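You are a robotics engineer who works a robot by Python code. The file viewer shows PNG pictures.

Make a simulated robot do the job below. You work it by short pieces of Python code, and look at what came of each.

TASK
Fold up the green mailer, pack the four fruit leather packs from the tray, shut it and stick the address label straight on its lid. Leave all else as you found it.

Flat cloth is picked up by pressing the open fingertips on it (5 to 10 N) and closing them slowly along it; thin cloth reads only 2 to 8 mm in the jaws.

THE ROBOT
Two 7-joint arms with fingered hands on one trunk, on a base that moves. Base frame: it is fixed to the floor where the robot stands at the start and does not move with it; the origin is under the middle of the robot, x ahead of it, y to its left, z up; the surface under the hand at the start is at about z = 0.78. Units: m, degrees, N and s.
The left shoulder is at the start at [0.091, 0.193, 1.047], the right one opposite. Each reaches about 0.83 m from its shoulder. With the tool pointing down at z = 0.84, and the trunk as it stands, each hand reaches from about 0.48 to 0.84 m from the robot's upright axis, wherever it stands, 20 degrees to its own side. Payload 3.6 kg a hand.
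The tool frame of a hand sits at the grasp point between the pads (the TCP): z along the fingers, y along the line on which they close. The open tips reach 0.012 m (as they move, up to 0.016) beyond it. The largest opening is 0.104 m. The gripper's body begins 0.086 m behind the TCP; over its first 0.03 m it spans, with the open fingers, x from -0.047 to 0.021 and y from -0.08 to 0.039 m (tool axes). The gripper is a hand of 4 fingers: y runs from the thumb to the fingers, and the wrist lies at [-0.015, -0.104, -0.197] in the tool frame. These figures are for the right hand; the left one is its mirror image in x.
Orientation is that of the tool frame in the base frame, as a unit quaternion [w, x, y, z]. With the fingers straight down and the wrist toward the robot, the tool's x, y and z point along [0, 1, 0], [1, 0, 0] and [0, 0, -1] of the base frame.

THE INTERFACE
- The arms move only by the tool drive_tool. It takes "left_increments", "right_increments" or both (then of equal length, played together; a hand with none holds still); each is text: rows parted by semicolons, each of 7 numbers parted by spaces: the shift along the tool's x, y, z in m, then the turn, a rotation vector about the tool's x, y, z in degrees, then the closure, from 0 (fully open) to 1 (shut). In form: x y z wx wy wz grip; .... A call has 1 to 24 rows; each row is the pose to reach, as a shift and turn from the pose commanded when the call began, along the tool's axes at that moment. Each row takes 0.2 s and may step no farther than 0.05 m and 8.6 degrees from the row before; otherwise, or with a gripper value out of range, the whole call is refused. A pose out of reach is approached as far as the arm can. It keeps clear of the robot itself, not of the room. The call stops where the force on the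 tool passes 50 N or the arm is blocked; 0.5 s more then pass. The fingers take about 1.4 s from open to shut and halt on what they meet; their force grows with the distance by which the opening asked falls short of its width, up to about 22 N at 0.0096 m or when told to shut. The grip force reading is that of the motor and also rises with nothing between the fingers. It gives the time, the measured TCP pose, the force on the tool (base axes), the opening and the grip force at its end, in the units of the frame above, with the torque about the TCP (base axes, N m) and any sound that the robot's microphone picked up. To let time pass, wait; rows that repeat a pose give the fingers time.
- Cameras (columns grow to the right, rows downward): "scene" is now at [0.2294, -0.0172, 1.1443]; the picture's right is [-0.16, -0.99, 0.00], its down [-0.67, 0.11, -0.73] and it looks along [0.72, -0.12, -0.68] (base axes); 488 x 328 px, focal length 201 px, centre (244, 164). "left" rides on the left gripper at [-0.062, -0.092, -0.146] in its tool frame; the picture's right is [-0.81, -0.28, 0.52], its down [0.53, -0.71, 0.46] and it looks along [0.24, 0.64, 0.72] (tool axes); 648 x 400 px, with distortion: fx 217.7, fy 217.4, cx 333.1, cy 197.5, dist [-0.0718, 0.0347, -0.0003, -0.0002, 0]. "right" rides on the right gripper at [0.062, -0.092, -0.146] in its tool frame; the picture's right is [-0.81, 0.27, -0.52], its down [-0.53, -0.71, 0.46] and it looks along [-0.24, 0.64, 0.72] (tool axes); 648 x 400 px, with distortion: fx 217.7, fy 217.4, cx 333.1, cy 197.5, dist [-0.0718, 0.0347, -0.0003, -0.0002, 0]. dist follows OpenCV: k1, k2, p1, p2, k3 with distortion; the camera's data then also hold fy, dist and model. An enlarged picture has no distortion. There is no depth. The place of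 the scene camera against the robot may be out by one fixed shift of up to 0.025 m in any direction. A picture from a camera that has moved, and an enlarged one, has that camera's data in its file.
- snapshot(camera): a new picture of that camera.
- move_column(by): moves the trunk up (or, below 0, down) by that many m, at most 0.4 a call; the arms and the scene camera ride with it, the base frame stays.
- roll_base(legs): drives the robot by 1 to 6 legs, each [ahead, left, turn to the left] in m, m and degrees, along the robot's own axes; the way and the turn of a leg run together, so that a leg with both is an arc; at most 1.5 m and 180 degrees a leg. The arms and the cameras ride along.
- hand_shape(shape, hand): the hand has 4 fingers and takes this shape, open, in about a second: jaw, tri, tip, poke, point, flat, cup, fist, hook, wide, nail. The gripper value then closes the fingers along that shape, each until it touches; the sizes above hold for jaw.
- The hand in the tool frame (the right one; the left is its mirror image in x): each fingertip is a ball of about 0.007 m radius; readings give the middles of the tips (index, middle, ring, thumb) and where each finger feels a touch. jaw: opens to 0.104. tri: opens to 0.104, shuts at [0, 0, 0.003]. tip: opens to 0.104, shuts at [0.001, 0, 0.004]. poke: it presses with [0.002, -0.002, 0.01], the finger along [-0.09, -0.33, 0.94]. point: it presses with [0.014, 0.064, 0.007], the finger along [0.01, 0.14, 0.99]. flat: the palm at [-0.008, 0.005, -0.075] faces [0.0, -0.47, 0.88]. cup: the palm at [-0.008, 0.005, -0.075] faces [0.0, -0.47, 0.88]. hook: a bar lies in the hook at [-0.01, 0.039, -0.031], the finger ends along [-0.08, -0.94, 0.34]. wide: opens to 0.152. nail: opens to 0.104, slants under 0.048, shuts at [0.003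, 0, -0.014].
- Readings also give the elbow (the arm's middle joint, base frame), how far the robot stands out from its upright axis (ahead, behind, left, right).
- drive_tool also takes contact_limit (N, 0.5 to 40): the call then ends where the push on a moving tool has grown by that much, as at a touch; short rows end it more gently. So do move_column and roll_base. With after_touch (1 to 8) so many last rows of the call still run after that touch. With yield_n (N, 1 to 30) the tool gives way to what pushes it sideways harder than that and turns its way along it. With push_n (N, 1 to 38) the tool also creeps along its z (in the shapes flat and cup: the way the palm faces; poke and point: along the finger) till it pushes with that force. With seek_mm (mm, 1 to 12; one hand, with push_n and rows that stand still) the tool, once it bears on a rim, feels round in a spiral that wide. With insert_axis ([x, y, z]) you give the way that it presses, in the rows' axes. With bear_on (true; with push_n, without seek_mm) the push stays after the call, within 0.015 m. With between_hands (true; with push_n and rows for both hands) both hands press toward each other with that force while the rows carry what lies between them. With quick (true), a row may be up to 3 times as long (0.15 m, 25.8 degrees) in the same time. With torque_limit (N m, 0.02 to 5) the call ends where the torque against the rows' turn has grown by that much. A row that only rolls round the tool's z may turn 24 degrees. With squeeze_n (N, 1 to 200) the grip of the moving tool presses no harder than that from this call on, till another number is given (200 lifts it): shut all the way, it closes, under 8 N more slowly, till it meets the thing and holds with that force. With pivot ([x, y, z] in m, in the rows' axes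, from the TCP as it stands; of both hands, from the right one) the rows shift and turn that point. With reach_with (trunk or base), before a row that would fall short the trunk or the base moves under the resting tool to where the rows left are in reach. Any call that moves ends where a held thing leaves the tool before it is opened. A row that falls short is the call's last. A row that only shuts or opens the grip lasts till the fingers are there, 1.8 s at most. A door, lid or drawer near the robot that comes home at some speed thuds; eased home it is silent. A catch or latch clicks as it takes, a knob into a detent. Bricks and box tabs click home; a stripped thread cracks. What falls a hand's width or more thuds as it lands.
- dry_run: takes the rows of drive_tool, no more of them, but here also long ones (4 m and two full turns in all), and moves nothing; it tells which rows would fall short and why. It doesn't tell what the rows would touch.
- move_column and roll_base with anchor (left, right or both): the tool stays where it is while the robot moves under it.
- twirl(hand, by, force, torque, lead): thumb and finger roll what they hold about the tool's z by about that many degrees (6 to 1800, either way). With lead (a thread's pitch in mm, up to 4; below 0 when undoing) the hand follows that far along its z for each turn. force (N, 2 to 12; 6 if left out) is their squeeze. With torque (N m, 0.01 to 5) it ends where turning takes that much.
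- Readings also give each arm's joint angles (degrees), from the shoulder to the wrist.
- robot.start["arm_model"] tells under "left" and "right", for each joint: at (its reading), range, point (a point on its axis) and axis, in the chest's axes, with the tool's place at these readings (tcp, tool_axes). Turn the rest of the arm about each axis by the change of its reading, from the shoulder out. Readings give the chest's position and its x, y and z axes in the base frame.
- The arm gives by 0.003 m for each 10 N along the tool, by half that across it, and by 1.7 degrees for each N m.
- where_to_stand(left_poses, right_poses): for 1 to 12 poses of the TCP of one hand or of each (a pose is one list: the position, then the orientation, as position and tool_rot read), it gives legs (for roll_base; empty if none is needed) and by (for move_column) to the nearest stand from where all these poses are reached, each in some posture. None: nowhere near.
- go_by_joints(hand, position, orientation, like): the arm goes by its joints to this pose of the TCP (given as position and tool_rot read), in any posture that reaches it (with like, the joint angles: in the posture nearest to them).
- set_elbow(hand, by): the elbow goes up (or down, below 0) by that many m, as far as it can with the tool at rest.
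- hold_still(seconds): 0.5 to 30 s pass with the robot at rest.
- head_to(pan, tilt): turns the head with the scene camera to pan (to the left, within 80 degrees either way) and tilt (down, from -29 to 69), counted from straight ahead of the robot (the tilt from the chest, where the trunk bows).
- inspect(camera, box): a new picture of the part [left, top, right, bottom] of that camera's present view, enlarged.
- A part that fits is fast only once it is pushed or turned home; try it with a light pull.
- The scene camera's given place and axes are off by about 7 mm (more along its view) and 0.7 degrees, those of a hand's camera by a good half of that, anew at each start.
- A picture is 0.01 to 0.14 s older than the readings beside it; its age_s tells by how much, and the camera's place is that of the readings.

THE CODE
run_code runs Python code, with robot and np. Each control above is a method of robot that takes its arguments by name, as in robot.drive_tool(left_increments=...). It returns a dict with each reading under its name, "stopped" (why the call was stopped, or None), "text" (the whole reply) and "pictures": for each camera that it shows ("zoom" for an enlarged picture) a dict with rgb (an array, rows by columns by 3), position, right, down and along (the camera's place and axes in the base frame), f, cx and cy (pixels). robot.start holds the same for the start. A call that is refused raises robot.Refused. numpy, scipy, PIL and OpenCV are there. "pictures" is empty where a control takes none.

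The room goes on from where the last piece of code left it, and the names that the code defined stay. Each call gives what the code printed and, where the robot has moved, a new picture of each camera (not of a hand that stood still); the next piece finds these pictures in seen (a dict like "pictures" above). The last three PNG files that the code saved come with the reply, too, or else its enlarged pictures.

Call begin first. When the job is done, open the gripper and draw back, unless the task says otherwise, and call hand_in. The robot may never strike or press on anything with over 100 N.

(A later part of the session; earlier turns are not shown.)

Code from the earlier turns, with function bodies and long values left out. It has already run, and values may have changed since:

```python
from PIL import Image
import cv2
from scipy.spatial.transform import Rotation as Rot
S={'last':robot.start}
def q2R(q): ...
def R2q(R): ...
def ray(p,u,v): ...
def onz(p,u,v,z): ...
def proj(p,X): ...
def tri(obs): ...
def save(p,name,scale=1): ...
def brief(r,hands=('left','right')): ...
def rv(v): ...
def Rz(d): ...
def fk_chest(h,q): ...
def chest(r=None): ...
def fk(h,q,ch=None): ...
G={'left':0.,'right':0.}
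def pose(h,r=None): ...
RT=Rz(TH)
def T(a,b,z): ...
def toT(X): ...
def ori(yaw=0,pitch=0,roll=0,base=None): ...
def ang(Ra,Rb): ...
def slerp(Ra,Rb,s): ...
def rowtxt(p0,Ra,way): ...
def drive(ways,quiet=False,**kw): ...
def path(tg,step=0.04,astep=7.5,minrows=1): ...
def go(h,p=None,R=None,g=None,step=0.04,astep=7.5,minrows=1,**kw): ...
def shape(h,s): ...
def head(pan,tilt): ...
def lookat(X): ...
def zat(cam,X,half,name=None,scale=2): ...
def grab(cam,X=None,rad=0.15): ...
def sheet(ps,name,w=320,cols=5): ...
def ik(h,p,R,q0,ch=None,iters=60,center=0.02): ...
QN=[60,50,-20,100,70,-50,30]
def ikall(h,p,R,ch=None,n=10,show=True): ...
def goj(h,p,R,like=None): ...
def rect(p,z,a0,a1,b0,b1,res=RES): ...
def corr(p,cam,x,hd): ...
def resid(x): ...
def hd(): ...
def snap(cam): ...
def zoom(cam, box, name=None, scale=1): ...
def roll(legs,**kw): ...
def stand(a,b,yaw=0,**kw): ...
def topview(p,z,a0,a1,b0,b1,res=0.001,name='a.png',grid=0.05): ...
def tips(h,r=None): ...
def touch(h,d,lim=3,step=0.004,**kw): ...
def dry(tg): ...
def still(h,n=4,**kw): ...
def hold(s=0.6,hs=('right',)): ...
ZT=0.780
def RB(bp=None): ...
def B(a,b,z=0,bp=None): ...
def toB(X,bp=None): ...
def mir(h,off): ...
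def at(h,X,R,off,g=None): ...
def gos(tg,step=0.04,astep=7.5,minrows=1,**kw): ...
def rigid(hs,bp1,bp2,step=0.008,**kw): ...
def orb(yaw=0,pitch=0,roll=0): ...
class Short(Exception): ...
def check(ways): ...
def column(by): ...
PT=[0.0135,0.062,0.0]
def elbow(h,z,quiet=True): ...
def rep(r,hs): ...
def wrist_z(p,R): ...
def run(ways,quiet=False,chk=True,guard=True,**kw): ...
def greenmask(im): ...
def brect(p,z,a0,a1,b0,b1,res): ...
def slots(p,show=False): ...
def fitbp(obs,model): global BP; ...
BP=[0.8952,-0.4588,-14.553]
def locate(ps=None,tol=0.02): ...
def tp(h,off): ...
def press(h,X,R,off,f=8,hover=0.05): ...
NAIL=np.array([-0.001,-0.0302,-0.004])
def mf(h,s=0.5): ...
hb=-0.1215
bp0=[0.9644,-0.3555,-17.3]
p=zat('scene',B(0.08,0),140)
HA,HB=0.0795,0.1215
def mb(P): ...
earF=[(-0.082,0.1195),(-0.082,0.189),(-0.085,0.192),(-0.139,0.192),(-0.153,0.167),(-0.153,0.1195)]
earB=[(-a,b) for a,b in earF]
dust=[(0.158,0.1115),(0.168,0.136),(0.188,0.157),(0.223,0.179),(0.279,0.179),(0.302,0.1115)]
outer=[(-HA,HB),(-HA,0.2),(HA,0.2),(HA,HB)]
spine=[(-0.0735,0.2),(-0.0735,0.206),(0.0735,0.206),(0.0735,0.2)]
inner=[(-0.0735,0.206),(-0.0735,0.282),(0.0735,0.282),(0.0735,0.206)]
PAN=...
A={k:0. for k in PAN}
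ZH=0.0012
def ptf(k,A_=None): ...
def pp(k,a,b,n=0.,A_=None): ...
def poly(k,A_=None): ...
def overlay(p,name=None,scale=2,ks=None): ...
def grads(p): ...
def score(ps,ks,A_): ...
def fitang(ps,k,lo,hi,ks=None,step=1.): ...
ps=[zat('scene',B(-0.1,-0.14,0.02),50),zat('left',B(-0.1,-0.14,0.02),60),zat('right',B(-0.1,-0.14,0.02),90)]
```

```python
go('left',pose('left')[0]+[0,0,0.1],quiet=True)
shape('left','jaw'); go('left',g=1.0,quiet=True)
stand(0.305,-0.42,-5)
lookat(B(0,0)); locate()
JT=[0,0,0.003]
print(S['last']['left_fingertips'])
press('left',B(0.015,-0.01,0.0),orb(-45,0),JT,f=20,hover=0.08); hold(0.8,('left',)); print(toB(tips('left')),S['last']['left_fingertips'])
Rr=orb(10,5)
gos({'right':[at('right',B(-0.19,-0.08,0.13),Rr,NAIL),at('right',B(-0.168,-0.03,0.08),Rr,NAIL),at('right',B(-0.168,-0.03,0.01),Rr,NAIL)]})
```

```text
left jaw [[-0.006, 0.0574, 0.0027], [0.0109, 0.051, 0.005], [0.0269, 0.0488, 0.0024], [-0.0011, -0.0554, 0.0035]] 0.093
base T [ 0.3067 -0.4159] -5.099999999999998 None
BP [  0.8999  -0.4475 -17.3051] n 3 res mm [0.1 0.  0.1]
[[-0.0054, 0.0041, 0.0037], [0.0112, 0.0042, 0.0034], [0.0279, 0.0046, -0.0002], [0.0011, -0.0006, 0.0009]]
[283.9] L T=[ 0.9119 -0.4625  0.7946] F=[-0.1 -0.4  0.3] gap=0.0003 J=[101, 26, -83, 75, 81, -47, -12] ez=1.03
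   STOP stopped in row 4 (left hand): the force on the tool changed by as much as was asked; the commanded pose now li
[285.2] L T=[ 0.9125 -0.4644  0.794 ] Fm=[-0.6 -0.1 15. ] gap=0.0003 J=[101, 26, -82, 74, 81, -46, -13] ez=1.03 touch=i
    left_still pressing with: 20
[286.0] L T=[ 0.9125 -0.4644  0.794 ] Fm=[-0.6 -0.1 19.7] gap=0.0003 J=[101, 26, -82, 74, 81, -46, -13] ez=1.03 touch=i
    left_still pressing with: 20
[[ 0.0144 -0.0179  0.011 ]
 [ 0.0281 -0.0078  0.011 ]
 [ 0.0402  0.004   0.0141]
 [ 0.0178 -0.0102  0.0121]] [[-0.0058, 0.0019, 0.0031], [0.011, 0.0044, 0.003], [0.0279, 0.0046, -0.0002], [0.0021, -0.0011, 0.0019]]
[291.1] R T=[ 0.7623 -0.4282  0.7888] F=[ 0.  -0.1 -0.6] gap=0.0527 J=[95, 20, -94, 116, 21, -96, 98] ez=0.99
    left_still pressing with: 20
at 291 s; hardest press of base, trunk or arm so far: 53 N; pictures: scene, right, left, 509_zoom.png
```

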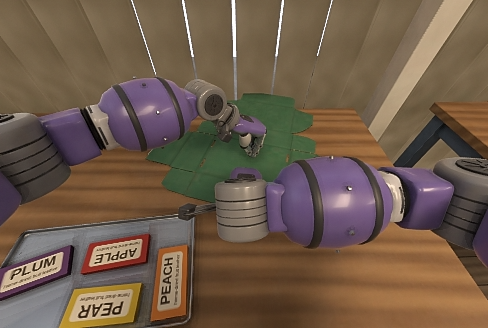

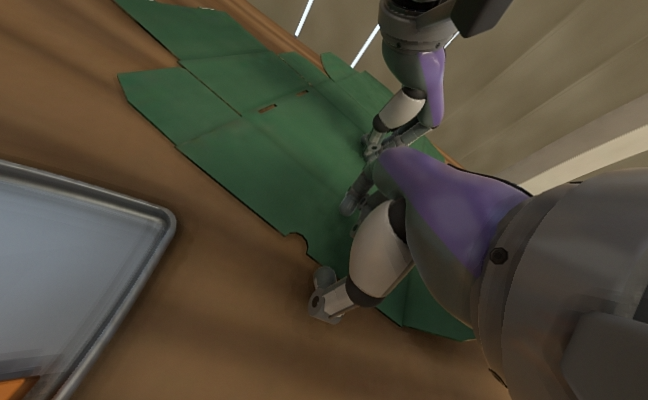

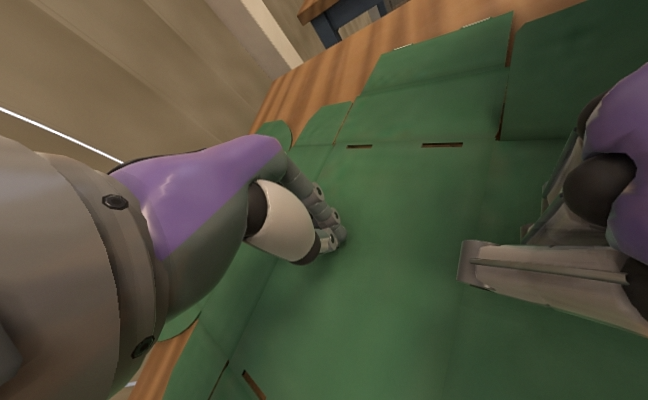

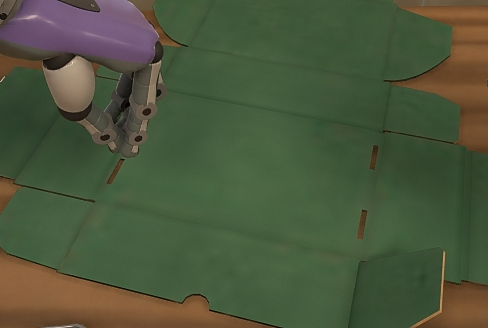

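```python
def nudge(h,dp,dR=None,off=None,n=2,g=None,**kw):
    """relative move: dp (base frame) of tool point off, rotation dR (base frame) about it"""
    p,R=pose(h); o=np.zeros(3) if off is None else mir(h,off); X=p+R@o; way=[]
    for j in range(1,n+1):
        s=j/n; Rn=R if dR is None else rv(Rot.from_matrix(dR).as_rotvec()*s)@R
        way.append((X+np.array(dp)*s-Rn@o,Rn,G[h] if g is None else g))
    return drive({h:way},quiet=True,**kw)
def seat(h,u,f=5,reach=0.02):
    touch(h,[0,0,-0.014],lim=2,step=0.002,quiet=True)
    go(h,pose(h)[0]-RB()@np.array(u)*reach+[0,0,-0.0005],step=0.002,contact_limit=f,quiet=True)
    print('seat',np.round(mf(h),1),toB(tp(h,NAIL)),S['last'].get(h+'_touch'))
def naillift(h,hinge,u,Ft,thmax,dth=3.5,follow=0.3,gain=0.00035,verbose=True):
    """hinge: signed distance of the crease along u (outward unit vector, box frame)"""
    u=np.array(u,float); zz=np.array([0,0,1.]); ax=np.cross(u,zz)
    for i in range(60):
        F=np.array(S['last'][h+'_mean force'])@RB(); n=toB(tp(h,NAIL)); v=np.array([n@u-hinge,n[2]-0.001]); th=np.arctan2(v[1],v[0]); rr=np.linalg.norm(v)
        er=u*np.cos(th)+zz*np.sin(th); et=-u*np.sin(th)+zz*np.cos(th); Fr=F@er; Pp=-F@et
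        tc=S['last'].get(h+'_touch')
        if verbose: print(f'th {np.degrees(th):.0f} r {rr:.4f} Fr {Fr:.1f} P {Pp:.1f}',end=' | ')
        if not tc: print('LOST'); return False
        if np.degrees(th)>thmax: print(); return True
        need=Ft(np.degrees(th)); dr=-np.clip((need-Fr)*gain,-0.0006,0.0012)
        d=np.radians(dth) if Fr>0.7*need else 0.
        dp=(rr+dr)*(u*np.cos(th+d)+zz*np.sin(th+d))-rr*er
        nudge(h,RB()@dp,rv(RB()@ax*d*follow),NAIL,n=3); mf(h)
seat('right',[-1,0,0],f=6)
ok=naillift('right',0.0795,[-1,0,0],lambda t:min(12,6+t*0.3),62,follow=0.15)
hold(0.5,('left','right'))
zat('left',B(-0.11,-0.03,0.04),130,'a.png',1);
```

```text
[293.0] R T=[ 0.7627 -0.4254  0.7784] F=[-0.2  0.1  1.1] gap=0.0525 J=[95, 19, -96, 115, 20, -95, 99] ez=0.99 touch=t
   STOP stopped in row 7 (right hand): the force on the tool changed by as much as was asked; the commanded pose now l
    left_still pressing with: 20
[295.4] R T=[ 0.7729 -0.4297  0.7806] F=[-3.8  1.7  0.6] gap=0.0524 J=[94, 20, -94, 114, 20, -93, 97] ez=0.99 touch=t
   STOP stopped in row 10 (right hand): the force on the tool changed by as much as was asked; the commanded pose now 
    left_still pressing with: 20
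seat [-5.2  0.1  0.3] [-0.1566 -0.0274  0.0016] [None, None, None, [-0.0017, -0.0301, -0.0041]]
th 0 r 0.0771 Fr 5.2 P -0.3 | th 2 r 0.0770 Fr 4.9 P 1.2 | th 5 r 0.0751 Fr 4.9 P 1.4 | th 5 r 0.0759 Fr 6.9 P 0.9 | th 9 r 0.0755 Fr 7.3 P 2.2 | th 13 r 0.0731 Fr 0.1 P 0.2 | LOST
[304.4] L T=[ 0.9139 -0.4655  0.7922] Fm=[ 0.  -0.4 20.7] gap=0.0003 J=[101, 26, -82, 74, 81, -46, -13] ez=1.03
[304.4] R T=[ 0.778  -0.432   0.7947] Fm=[-0.   0.4  0.1] gap=0.0526 J=[95, 20, -91, 114, 24, -94, 95] ez=1.00
    left_still pressing with: 20
at 304 s; hardest press of base, trunk or arm so far: 53 N; pictures: scene, right, a.png
```

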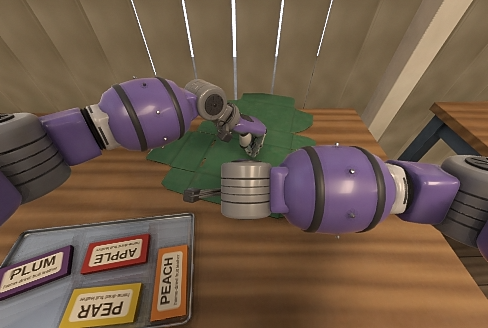

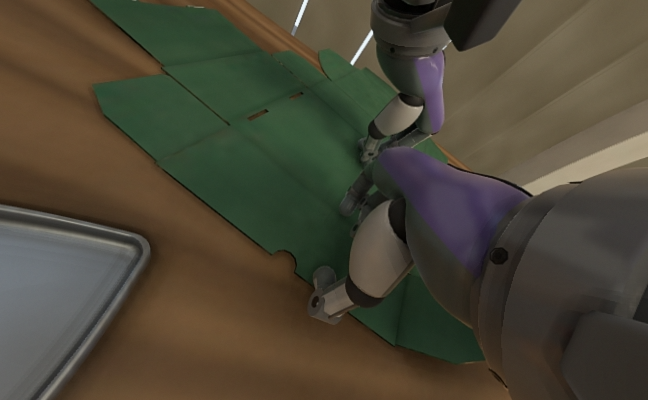

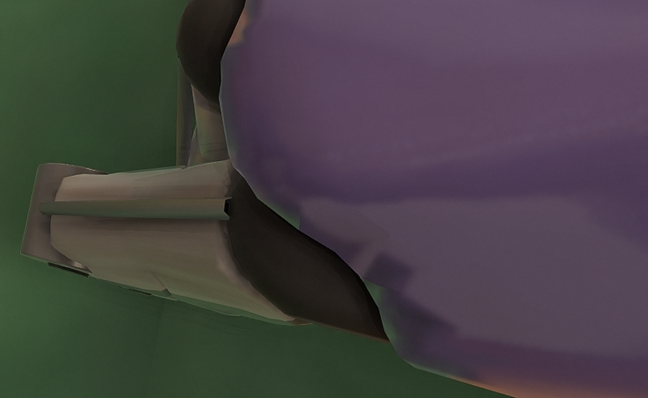

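```python
still('left',5,push_n=28,bear_on=True)
Rr=orb(5,5)
gos({'right':[at('right',B(-0.168,-0.028,0.02),Rr,NAIL),at('right',B(-0.166,-0.028,0.008),Rr,NAIL)]},quiet=True)
seat('right',[-1,0,0],f=9)
ok=naillift('right',0.0795,[-1,0,0],lambda t:min(17,11+t*0.4),60,dth=3,follow=0.15,gain=0.0003)
hold(0.5,('left','right')); print(S['last']['right_fingertips'][3],S['last']['left_fingertips'])
zat('right',B(-0.14,0.05,0.02),150,'a.png',1);
```

```text
[305.6] L T=[ 0.9142 -0.4659  0.792 ] Fm=[-0.1 -0.1 25.8] gap=0.0003 J=[100, 26, -82, 74, 81, -46, -13] ez=1.03 touch=i
    left_still pressing with: 28
[309.0] R T=[ 0.7637 -0.4288  0.7784] F=[-0.5 -0.5  1.5] gap=0.0518 J=[106, 15, -107, 114, 29, -94, 114] ez=1.04 touch=t
   STOP stopped in row 6 (right hand): the force on the tool changed by as much as was asked; the commanded pose now l
    left_still pressing with: 28
[311.7] R T=[ 0.7737 -0.4332  0.7788] F=[-6.   1.1 -0.5] gap=0.0527 J=[106, 16, -106, 112, 30, -92, 112] ez=1.04 touch=t
   STOP stopped in row 11 (right hand): the force on the tool changed by as much as was asked; the commanded pose now 
    left_still pressing with: 28
seat [-6.6 -0.7  0.1] [-0.1552 -0.0272  0.0011] [None, None, None, [-0.0013, -0.0296, -0.0042]]
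th 0 r 0.0757 Fr 6.6 P -0.1 | th -0 r 0.0755 Fr 9.1 P -0.6 | th 1 r 0.0744 Fr 9.7 P 0.9 | th 6 r 0.0743 Fr 9.8 P 1.6 | th 8 r 0.0738 Fr 13.3 P 2.2 | th 11 r 0.0740 Fr 11.9 P 2.5 | th 12 r 0.0720 Fr 11.2 P 3.0 | th 17 r 0.0727 Fr 13.8 P 3.8 | th 22 r 0.0660 Fr -0.3 P 0.1 | LOST
[324.4] L T=[ 0.9141 -0.4647  0.7927] Fm=[ 1.8 -0.9 28. ] gap=0.0003 J=[100, 26, -82, 74, 81, -46, -13] ez=1.03 touch=i
[324.4] R T=[ 0.7872 -0.4379  0.8026] Fm=[-0.   0.3  0.1] gap=0.0524 J=[109, 18, -102, 112, 35, -90, 107] ez=1.05
    left_still pressing with: 28
[-0.0002, -0.0346, -0.0126] [[-0.0058, -0.0002, 0.0033], [0.011, 0.0044, 0.003], [0.0279, 0.0046, -0.0002], [0.003, -0.0002, 0.0009]]
at 324 s; hardest press of base, trunk or arm so far: 53 N; pictures: scene, right, a.png
```

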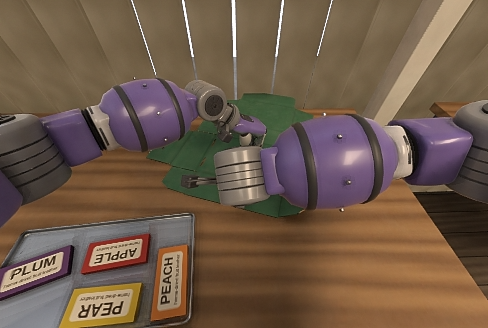

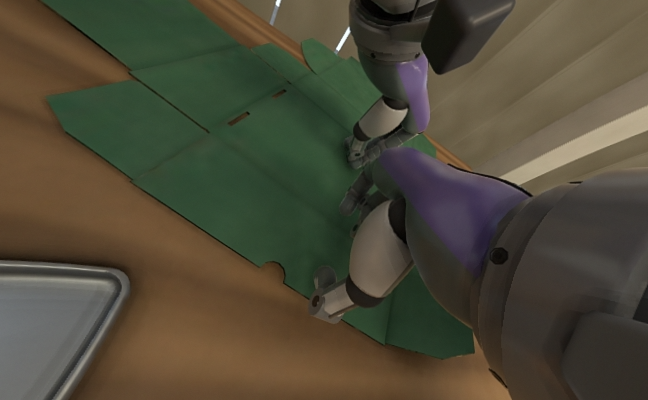

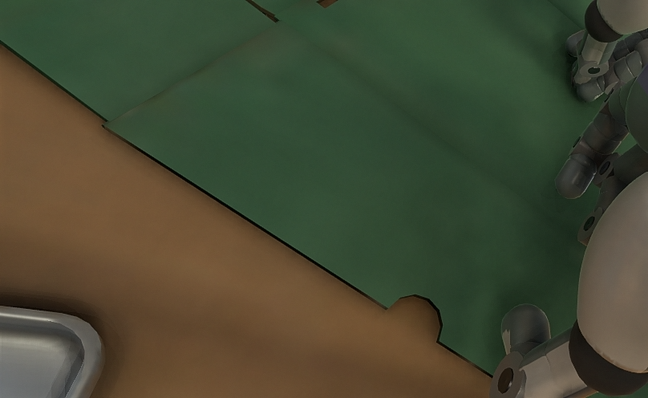

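```python
gos({'right':[(pose('right')[0]+RB()@[-0.01,0,0.09],None,None),(B(-0.14,-0.2,0.13),orb(85,0),None)]})
go('left',pose('left')[0]+[0,0,0.04],quiet=True); go('left',g=0.1,quiet=True); hold(0.5,())
shape('right','tip')
locate()
press('left',B(-0.01,0.025,0.0),orb(-55,0),JT,f=20,hover=0.04); hold(0.6,('left',)); print(toB(tips('left')))
ps=[zat('scene',B(-0.1,-0.14,0.02),50),zat('right',B(-0.1,-0.14,0.02),90)]
fitang(ps,'eFR',5,70)
sheet([overlay(p,scale=1) for p in ps],'a.png',480,3)
```

```text
[329.3] R T=[ 0.7052 -0.5959  0.9103] F=[ 0.1  0.7 -0.8] gap=0.0524 J=[124, 68, -98, 126, 100, -50, -20] ez=1.13
    left_still pressing with: 28
[330.0] L T=[ 0.9108 -0.4639  0.8156] F=[-0.3  0.7 -0.3] gap=0.0003 J=[102, 27, -82, 77, 80, -49, -10] ez=1.04
Traceback (most recent call last):
  File "code47", line 3, in <module>
    go('left',pose('left')[0]+[0,0,0.04],quiet=True); go('left',g=0.1,quiet=True); hold(0.5,())
    ~~^^^^^^^^^^^^^^^^^^^^^^^^^^^^^^^^^^^^^^^^^^^^^^
  File "code11", line 56, in go
    return run(path({h:[(p,R,g)]},step,astep,minrows),**kw)
  File "code32", line 38, in run
    if bad and not ('push_n' in kw or 'yield_n' in kw): rep(r,list(ways)); raise Short(str(bad))
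                                                                           ^^^^^^^^^^^^^^^^^^^^^
Short: ['left']
at 330 s; hardest press of base, trunk or arm so far: 53 N; pictures: scene, right, left
```

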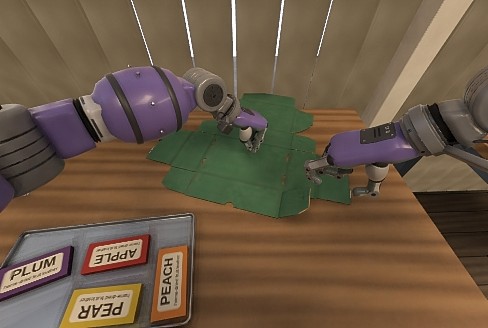

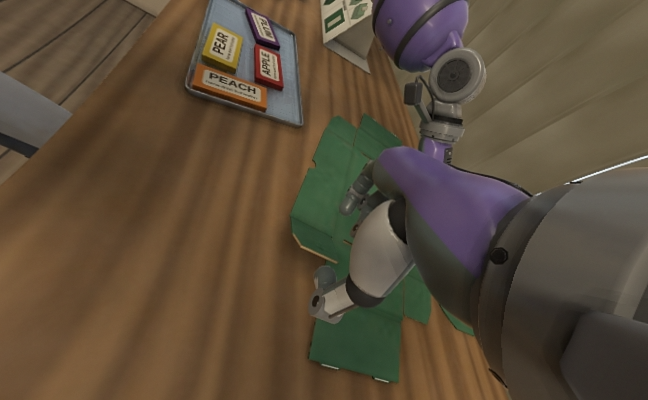

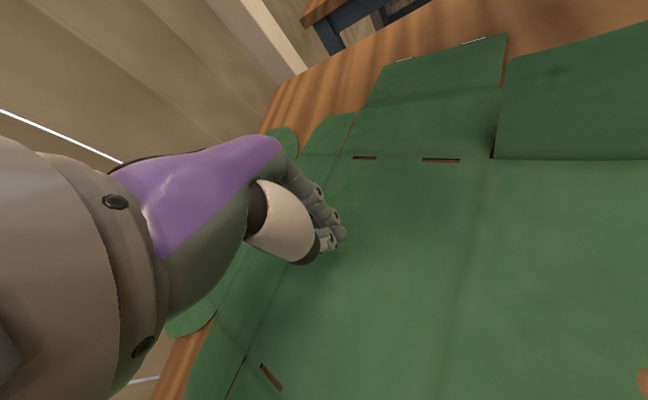

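```python
def lift(h,dz=0.05,d=(0,0,0)):
    n=max(2,int(np.ceil(dz/0.02))); return nudge(h,np.array([0,0,dz])+RB()@np.array(d,float),n=n)
lift('left',0.02); go('left',g=0.1,quiet=True); hold(0.5,())
shape('right','tip')
locate()
press('left',B(-0.01,0.025,0.0),orb(-55,0),JT,f=20,hover=0.04); hold(0.6,('left',)); print(toB(tips('left')))
ps=[zat('scene',B(-0.1,-0.14,0.02),50),zat('right',B(-0.1,-0.14,0.02),90)]
fitang(ps,'eFR',5,70)
sheet([overlay(p,scale=1) for p in ps],'a.png',480,2)
```

```text
right tip [[-0.0002, 0.0584, 0.0016], [-0.0092, -0.0042, -0.047], [-0.0247, -0.0068, -0.0541], [0.001, -0.0578, 0.0025]] 0.0913
BP [  0.9027  -0.4478 -17.617 ] n 4 res mm [0.1 0.2 0.1 0.1]
[336.8] L T=[ 0.9022 -0.4222  0.7958] F=[0.5 0.4 1.7] gap=0.0961 J=[100, 31, -80, 76, 90, -51, -31] ez=1.03 touch=m
   STOP stopped in row 5 (left hand): the force on the tool changed by as much as was asked; the commanded pose now li
[338.5] L T=[ 0.9025 -0.423   0.7922] Fm=[-0.9  2.2 15.9] gap=0.0924 J=[98, 31, -79, 76, 91, -50, -32] ez=1.02 touch=imt
    left_still pressing with: 20
[339.2] L T=[ 0.9024 -0.4226  0.7922] Fm=[-2.1  3.8 21.6] gap=0.0957 J=[98, 32, -79, 76, 91, -50, -32] ez=1.02 touch=mt
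    left_still pressing with: 20
[[ 0.0185 -0.0238  0.0099]
 [ 0.0315 -0.0132  0.0092]
 [ 0.0444 -0.0048  0.0143]
 [-0.0388  0.0685  0.0078]]
eFR 39.0 peak/median 2.78
at 340 s; hardest press of base, trunk or arm so far: 53 N; pictures: scene, right, left, a.png
```

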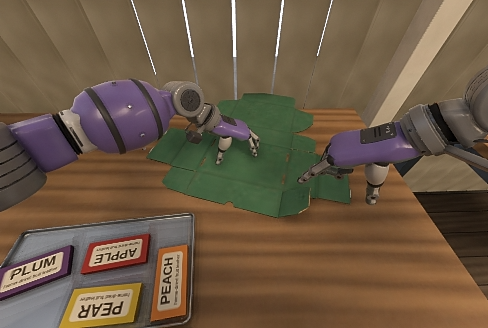

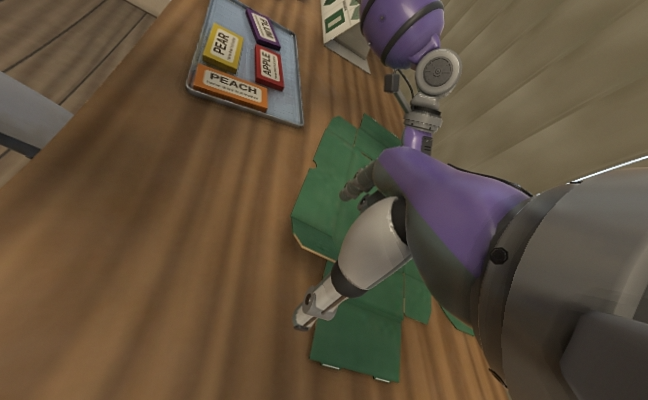

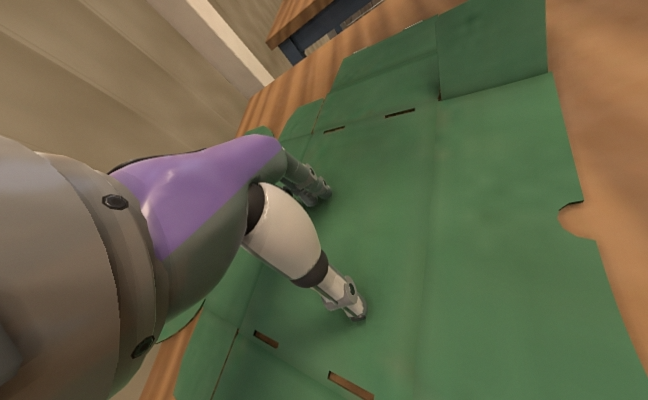

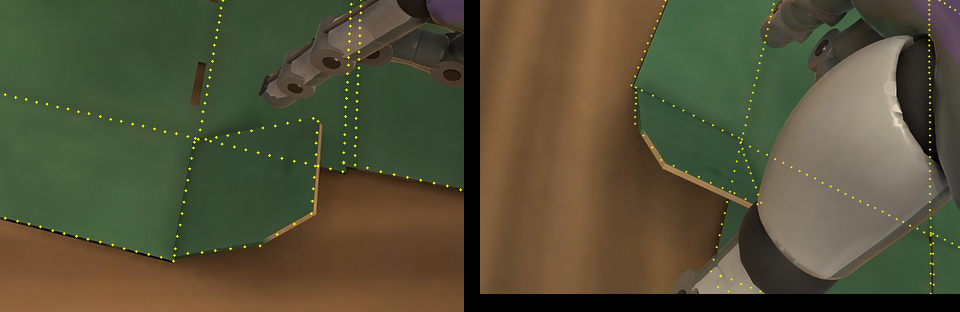

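```python
TIP=[0.001,0,0.004]
Rr=orb(90,5)
A['eFR']=85; X=pp('eFR',-0.136,-0.168); print(X)
gos({'right':[at('right',B(X[0],-0.15,0.11),Rr,TIP),at('right',B(X[0],-0.15,X[2]),Rr,TIP)]},step=0.02)
gos({'right':[at('right',B(*X),Rr,TIP,0.6)]},step=0.004,quiet=True)
go('right',g=1.0,squeeze_n=18); hold(0.6,('right','left')); print(S['last']['right_grip_force'],S['last'].get('right_touch'),toB(tips('right'))[[0,3]])
sheet([zat('scene',B(*X),60),zat('left',B(*X),90)],'a.png',560,2)
```

```text
[-0.136  -0.1237  0.0495]
[344.5] R T=[ 0.7287 -0.5488  0.8337] F=[ 0.5 -0.1 -0.1] gap=0.0976 J=[114, 58, -101, 118, 97, -37, -27] ez=1.10
    left_still pressing with: 20
[349.4] R T=[ 0.7369 -0.527   0.8349] Fm=[-0.2 -0.4  0.2] gap=0.0052 J=[114, 55, -101, 117, 93, -36, -22] ez=1.09 touch=it
    left_still pressing with: 20
[350.0] R T=[ 0.7369 -0.5271  0.8349] Fm=[-0.2 -1.1  2. ] gap=0.0048 J=[114, 55, -101, 117, 93, -36, -22] ez=1.09 touch=it
[350.0] L T=[ 0.9027 -0.4247  0.7918] Fm=[-0.7  2.3 20.2] gap=0.0917 J=[99, 31, -79, 76, 90, -50, -31] ez=1.02 touch=imt
    left_still pressing with: 20
17.7 [[0.0043, -0.0101, 0.0003], None, None, [-0.0004, -0.0135, 0.0002]] [[-0.1381 -0.1328  0.0541]
 [-0.1343 -0.1446  0.0509]]
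at 350 s; hardest press of base, trunk or arm so far: 53 N; pictures: scene, right, left, a.png
```

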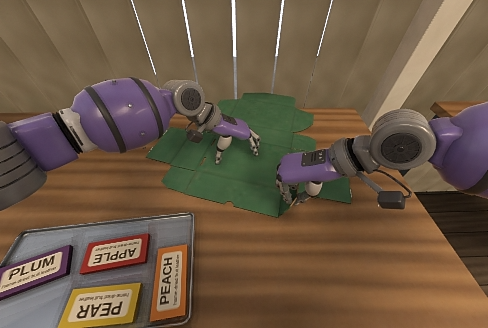

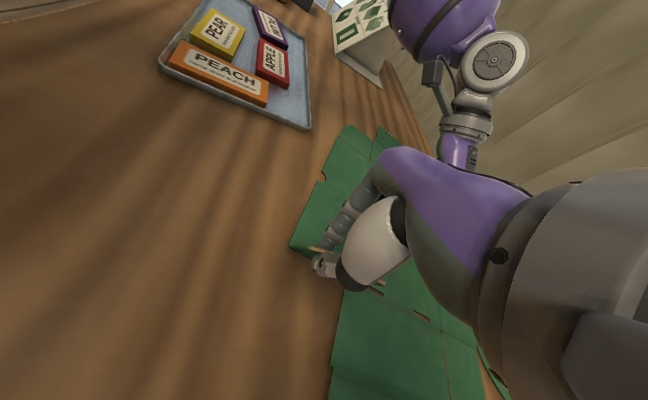

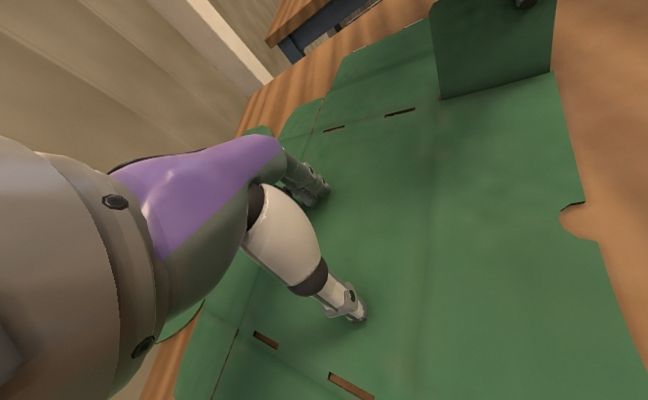

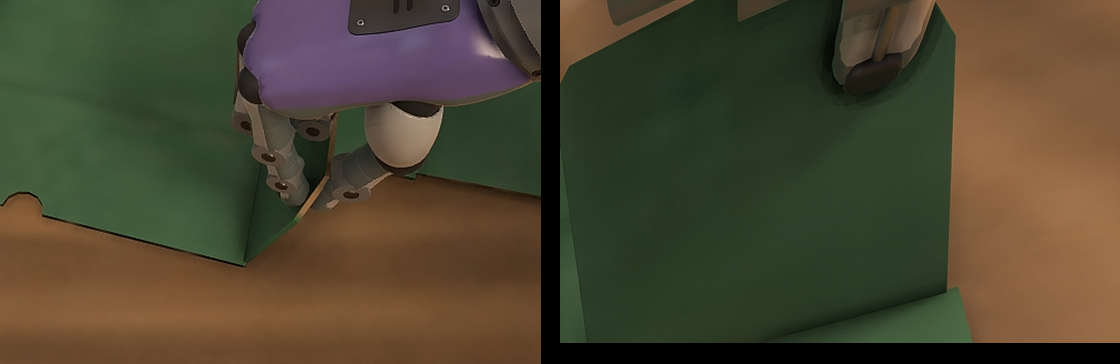

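```python
def arc(h,off,hp,axis,deg,follow=0.,step=2.5,shift=(0,0,0),**kw):
    """rotate tool point off about a box-frame axis through hp"""
    p,R=pose(h); o=mir(h,off); X=toB(p+R@o); hp=np.array(hp,float); axis=np.array(axis,float); n=int(np.ceil(abs(deg)/step)); way=[]
    for j in range(1,n+1):
        t=np.radians(deg)*j/n; Rn=rv(RB()@axis*t*follow)@R
        way.append((B(*(hp+rv(axis*t)@(X-hp)+np.array(shift)*j/n))-Rn@o,Rn,G[h]))
    for i in range(0,n,24): r=drive({h:way[i:i+24]},quiet=True,**kw)
    return r
PIN=[0.002,-0.012,0.0]
for i in range(5):
    arc('right',PIN,(-0.0795,0,0.001),(0,1,0),14,follow=0.3); F=mf('right'); print(np.round(F,1),toB(tp('right',PIN)),S['last'].get('right_touch'),S['last']['right_elbow'][2])
    if not S['last'].get('right_touch'): break
sheet([zat('scene',B(-0.08,-0.05,0.03),90),snap('left')],'a.png',560,2)
```

```text
[-3.9  0.2 -0.4] [-0.1249 -0.1369  0.066 ] [[0.0044, -0.0105, 0.001], None, None, [0.0004, -0.0136, 0.0005]] 1.0912
[-4.9  0.1 -0.6] [-0.1086 -0.1359  0.0727] [[0.0043, -0.0107, 0.0009], None, None, [0.0014, -0.0142, 0.0015]] 1.0922
[-5.2  0.3  0.4] [-0.0907 -0.1368  0.0795] [[0.0035, -0.0098, 0.0008], None, None, [0.0011, -0.0144, 0.0015]] 1.0867
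[-4.8  0.8  2.2] [-0.0711 -0.1353  0.0813] [[0.0032, -0.0094, 0.0011], None, None, [0.0008, -0.0145, 0.0008]] 1.0803
[-3.6  1.   4.1] [-0.0499 -0.1358  0.0776] [[0.0041, -0.0108, 0.0007], None, None, [0.001, -0.014, 0.0028]] 1.0779
at 360 s; hardest press of base, trunk or arm so far: 53 N; pictures: scene, right, a.png
```

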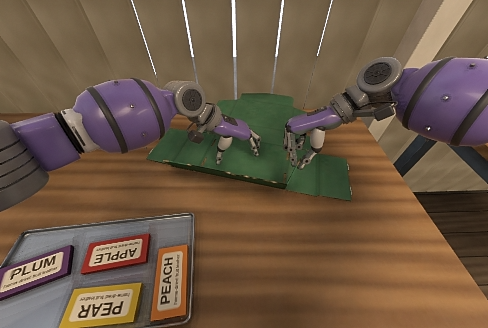

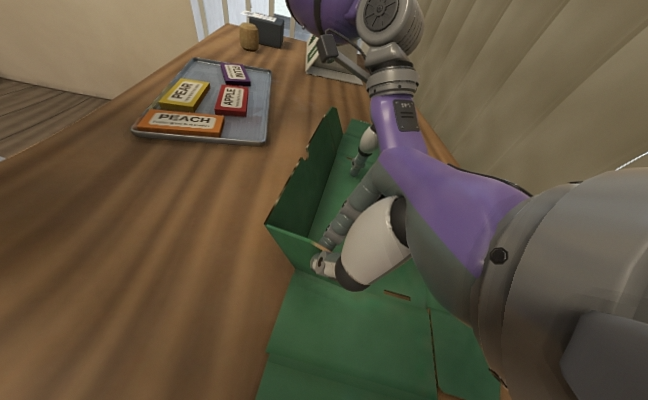

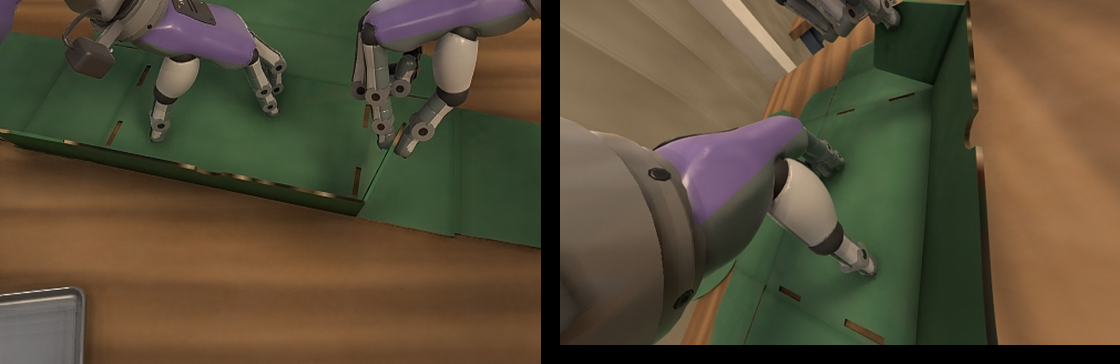

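```python
arc('right',PIN,(-0.0795,0,0.001),(0,1,0),-15,follow=0.3); print(mf('right'))
go('right',g=0.55,quiet=True); lift('right',0.07); go('right',B(-0.12,-0.24,0.19),orb(70,0),quiet=True)
def fit2(ps,k1,r1,k2,r2,ks,step=2.):
    best=(-1,)
    for t1 in np.arange(r1[0],r1[1]+1e-6,step):
        for t2 in np.arange(r2[0],r2[1]+1e-6,step):
            s=score(ps,ks,{**A,k1:t1,k2:t2})
            if s>best[0]: best=(s,t1,t2)
    A[k1],A[k2]=float(best[1]),float(best[2]); print(k1,A[k1],k2,A[k2])
locate()
ps=[zat('scene',B(-0.1,0,0.02),130),zat('right',B(-0.1,-0.05,0.02),130)]
fitang(ps,'F',20,70,['F','eFL']); fitang(ps,'eFR',10,70)
sheet([overlay(p,scale=1.3) for p in ps],'a.png',640,2)
```

```text
[-2.2237  0.5543  1.73  ]
BP [  0.9053  -0.4501 -16.2295] n 4 res mm [0.2 0.2 0.3 0.1]
F 36.0 peak/median 1.68
eFR 53.0 peak/median 2.34
at 367 s; hardest press of base, trunk or arm so far: 53 N; pictures: scene, right, a.png
```

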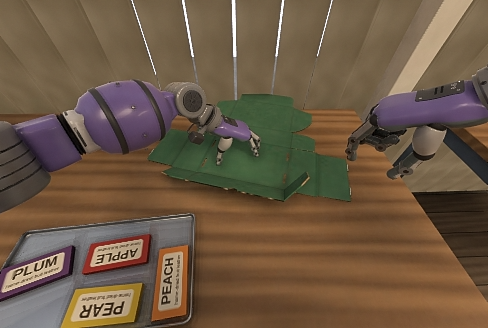

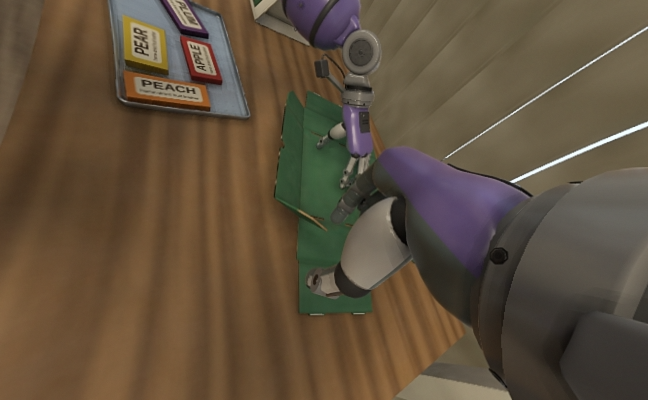

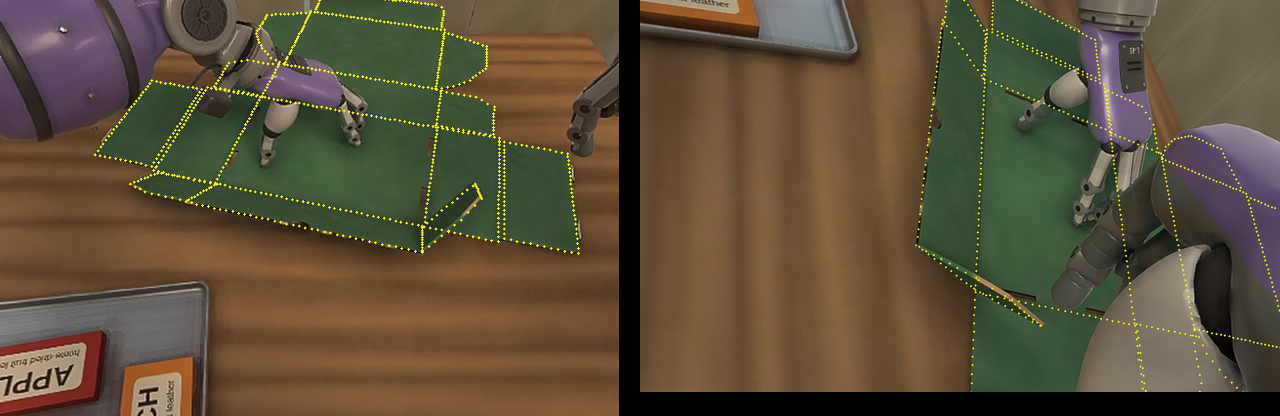

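```python
lift('left',0.11); go('left',g=1.0,quiet=True)
shape('right','point')
stand(0.21,-0.50,0); lookat(B(0,0)); locate()
PV=np.array([-0.05,-0.045,0])
def bp_about(pv,yaw):
    c=toT(B(*pv)-RT@Rz(yaw)@pv); return [float(c[0]),float(c[1]),yaw]
bpF=bp_about(PV,-90); print(bpF)
for y,hy in ((BP[2],10),(-55,35),(-90,60)):
    X=B(0.085,-0.235,0.007,bp=bp_about(PV,y)); p_,R_,_=at('right',X,ori(hy,5),PT); print(toT(X)); q,e,m,el=ik('right',p_,R_,QN); print(np.round(q),round(e,4),round(m),toT(el))
press('left',B(*PV),ori(-45,0),JT,f=6,hover=0.1)
```

```text
[368.1] L T=[ 0.9038 -0.4229  0.8112] F=[ 0.3 -0.1  0.2] gap=0.0923 J=[100, 31, -78, 76, 90, -53, -30] ez=1.03
   STOP stopped in row 4 (left hand): the held thing left the tool; the commanded pose is now the measured one
right point [[0.014, 0.0668, -0.0021], [-0.0098, -0.0068, -0.0563], [-0.0247, -0.0096, -0.0602], [0.0168, 0.0331, -0.0278]] 0.0
base T [ 0.2054 -0.5   ] 0.10000000000000142 None
BP [  0.9068  -0.4495 -16.246 ] n 2 res mm [0. 0.]
[0.8912023716790172, -0.528709253099197, -90]
[ 0.9227 -0.6989  0.787 ]
[ 75.  38. -45.  81.  40. -56.  21.] 0.0 59 [ 0.481  -0.8716  0.9589]
[ 0.768  -0.6983  0.787 ]
[ 53.  59. -34. 107.  64. -49.  -5.] 0.0 37 [ 0.3749 -0.9545  0.9766]
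[ 0.6562 -0.6137  0.787 ]
[ 48.  60. -34. 119.  74. -52. -23.] 0.0 25 [ 0.3576 -0.9596  0.9763]
[381.1] L T=[ 0.8466 -0.479   0.7947] F=[0.  0.3 0.4] gap=0.0 J=[100, 25, -82, 71, 72, -47, 2] ez=1.03
   STOP stopped in row 3 (left hand): the force on the tool changed by as much as was asked; the commanded pose now li
[382.4] L T=[ 0.847  -0.4792  0.7944] Fm=[-0.6 -0.   5. ] gap=0.0 J=[100, 24, -82, 71, 72, -47, 2] ez=1.03
    left_still pressing with: 6
at 382 s; hardest press of base, trunk or arm so far: 53 N; pictures: scene, right, left, 644_zoom.png
```

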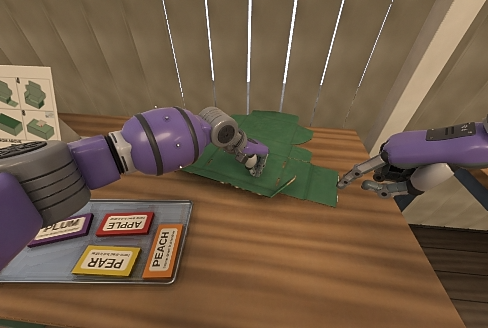

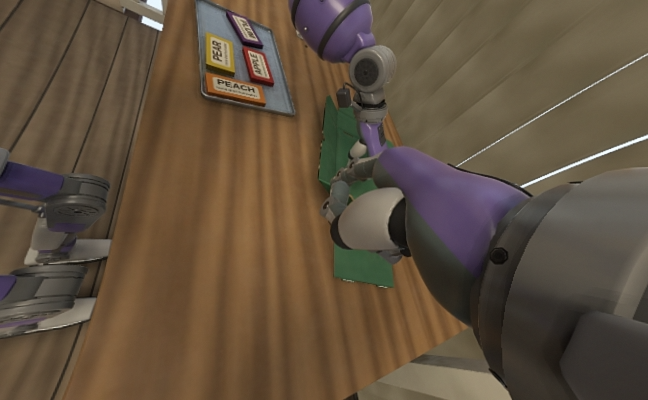

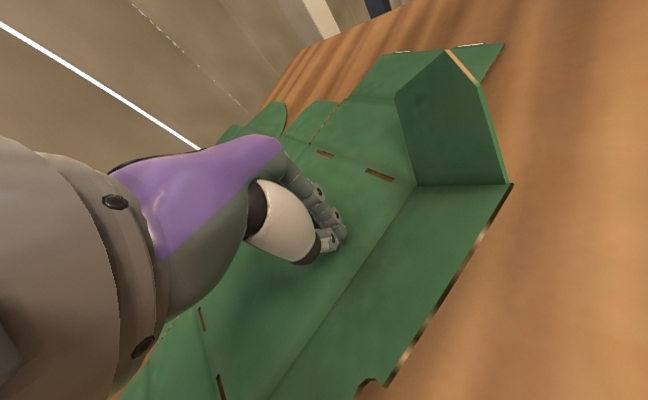

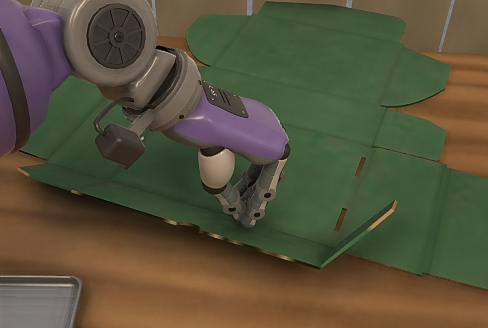

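```python
def lift(h,dz=0.05,d=(0,0,0)):
    p0=pose(h)[0]; tgt=p0+np.array([0,0,dz])+RB()@np.array(d,float)
    for k in range(4):
        dp=tgt-pose(h)[0]
        if np.linalg.norm(dp)<0.004: break
        r=nudge(h,dp,n=max(2,int(np.ceil(np.linalg.norm(dp)/0.02))))
        if r['stopped'] and 'left the tool' not in r['stopped']: raise Short(r['stopped'])
Rr=ori(10,5)
gos({'right':[at('right',B(0.092,-0.24,0.1),Rr,PT),at('right',B(0.092,-0.24,0.016),Rr,PT)]},quiet=True)
touch('right',[0,0,-0.014],lim=2,step=0.002,quiet=True); print(toB(tips('right'))[0])
nudge('right',RB()@[-0.012,0,-0.0005],n=4)
Xb=toB(tp('right',PT)); bp1=list(BP); way=[]
ys=np.linspace(BP[2],-91,36)[1:]
for y in ys:
    s=(y-bp1[2])/(-91-bp1[2]); way.append(at('right',B(*Xb,bp=bp_about(PV,y)),ori(10+50*s,5),PT,G['right']))
run({'right':way}); BP=bp_about(PV,-91)
lift('right',0.1); locate()
p=zat('scene',B(0.08,0,0.0),190); overlay(p,'a.png',2);
```

```text
[388.7] R T=[ 0.8695 -0.7298  0.7788] F=[-0.6  0.   0.7] gap=0.0 J=[107, 46, -99, 80, 53, -35, 45] ez=1.07 touch=i
   STOP stopped in row 7 (right hand): the force on the tool changed by as much as was asked; the commanded pose now l
    left_still pressing with: 6
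[ 0.0922 -0.2385  0.0045]
[398.5] R T=[ 0.6323 -0.6665  0.7792] F=[ 1.9 -2.1  7.4] gap=0.0 J=[110, 69, -112, 120, 76, -23, -8] ez=1.10 touch=i
    left_still pressing with: 6
slots not found []
at 401 s; hardest press of base, trunk or arm so far: 53 N; pictures: scene, right, a.png
```

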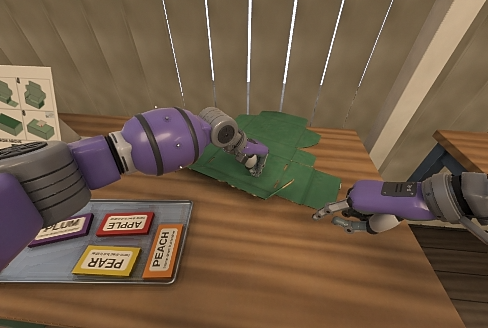

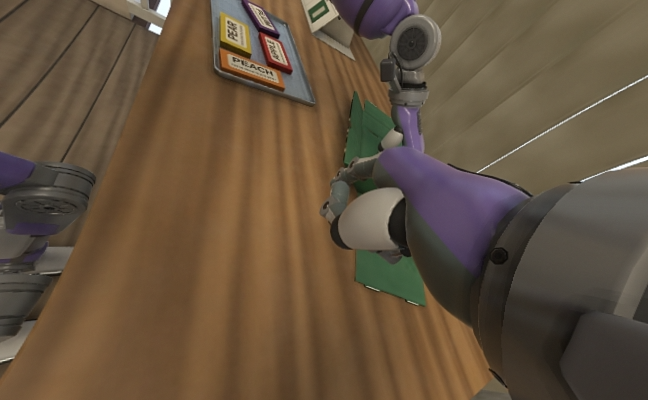

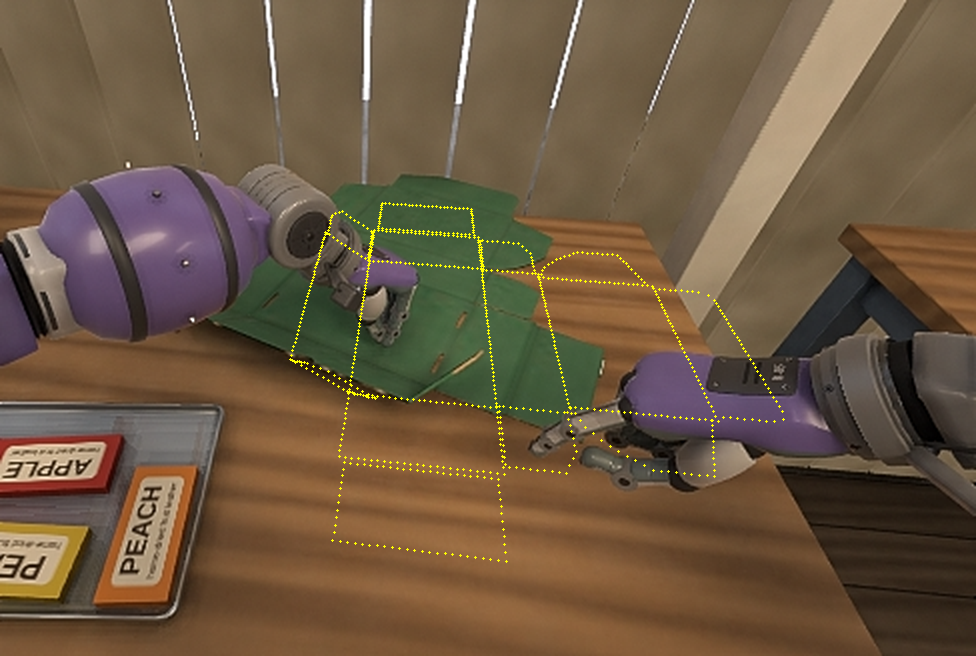

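```python
lift('left',0.13); go('left',T(0.78,-0.2,0.98),ori(-35,10),quiet=True)
BP=bp_about(PV,-21); locate(tol=0.03); locate()
shape('right','jaw')
ps=[zat('scene',B(-0.1,0,0.02),110)]
fitang(ps,'F',20,70,['F','eFL']); fitang(ps,'eFR',10,70)
A2={**A,'eFR':72}
X=pp('eFR',-0.128,-0.168,A_=A2); Rk,_=ptf('eFR',A2); nrm=Rk[:,2]; print(X,nrm)
yw=np.degrees(np.arctan2(nrm[1],nrm[0])); pt=np.degrees(np.arcsin(nrm[2])); print(yw,pt)
Rr=orb(yw,pt); JC=[-0.003,-0.002,0.003]
go('right',g=0.15,quiet=True)
gos({'right':[at('right',B(*(X+[0,-0.015,0.09])),Rr,JC),at('right',B(*(X+[0,-0.012,0])),Rr,JC)]},step=0.02)
gos({'right':[at('right',B(*X),Rr,JC,0.6)]},step=0.003,quiet=True)
go('right',g=1.0,squeeze_n=20); hold(0.6,('right',)); print(S['last']['right_grip_force'],S['last'].get('right_touch'),toB(tips('right')))
locate()
sheet([zat('scene',B(*X),60),zat('left',B(*X),70)],'a.png',560,2)
```

```text
BP [  0.9069  -0.4537 -22.1111] n 4 res mm [0.1 0.  0.1 0.1]
BP [  0.9068  -0.4537 -22.1416] n 4 res mm [0.1 0.3 0.1 0.1]
right jaw [[0.0058, 0.0585, 0.0019], [-0.0114, 0.0502, 0.0039], [-0.0268, 0.0491, 0.0018], [0.0007, -0.0556, 0.0027]] 0.0932
F 52.0 peak/median 1.57
eFR 51.0 peak/median 1.77
[-0.073  -0.1345  0.0678] [0.2435 0.9511 0.1902]
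75.63850106071878 10.967366019276037
[412.6] R T=[ 0.7806 -0.5596  0.8518] F=[ 0.5 -0.7  1. ] gap=0.0882 J=[118, 44, -104, 98, 80, -26, 6] ez=1.11
[415.3] R T=[ 0.7872 -0.5453  0.8526] Fm=[-0.2 -0.1  0.6] gap=0.0137 J=[118, 41, -105, 97, 81, -26, 6] ez=1.11 touch=imt
[416.0] R T=[ 0.7886 -0.5465  0.8539] Fm=[-0.5 -0.5  4. ] gap=0.0077 J=[118, 41, -105, 97, 81, -26, 6] ez=1.11 touch=imt
19.5 [[0.006, 0.0052, 0.004], [-0.0107, 0.0031, 0.0025], None, [0.001, 0.0003, -0.0007]] [[-0.0785 -0.1193  0.0735]
 [-0.0616 -0.1243  0.0725]
 [-0.0467 -0.1329  0.0736]
 [-0.0778 -0.1356  0.073 ]]
slots not found [array([0.0506, 0.1309])]
at 416 s; hardest press of base, trunk or arm so far: 53 N; pictures: scene, right, left, a.png
```

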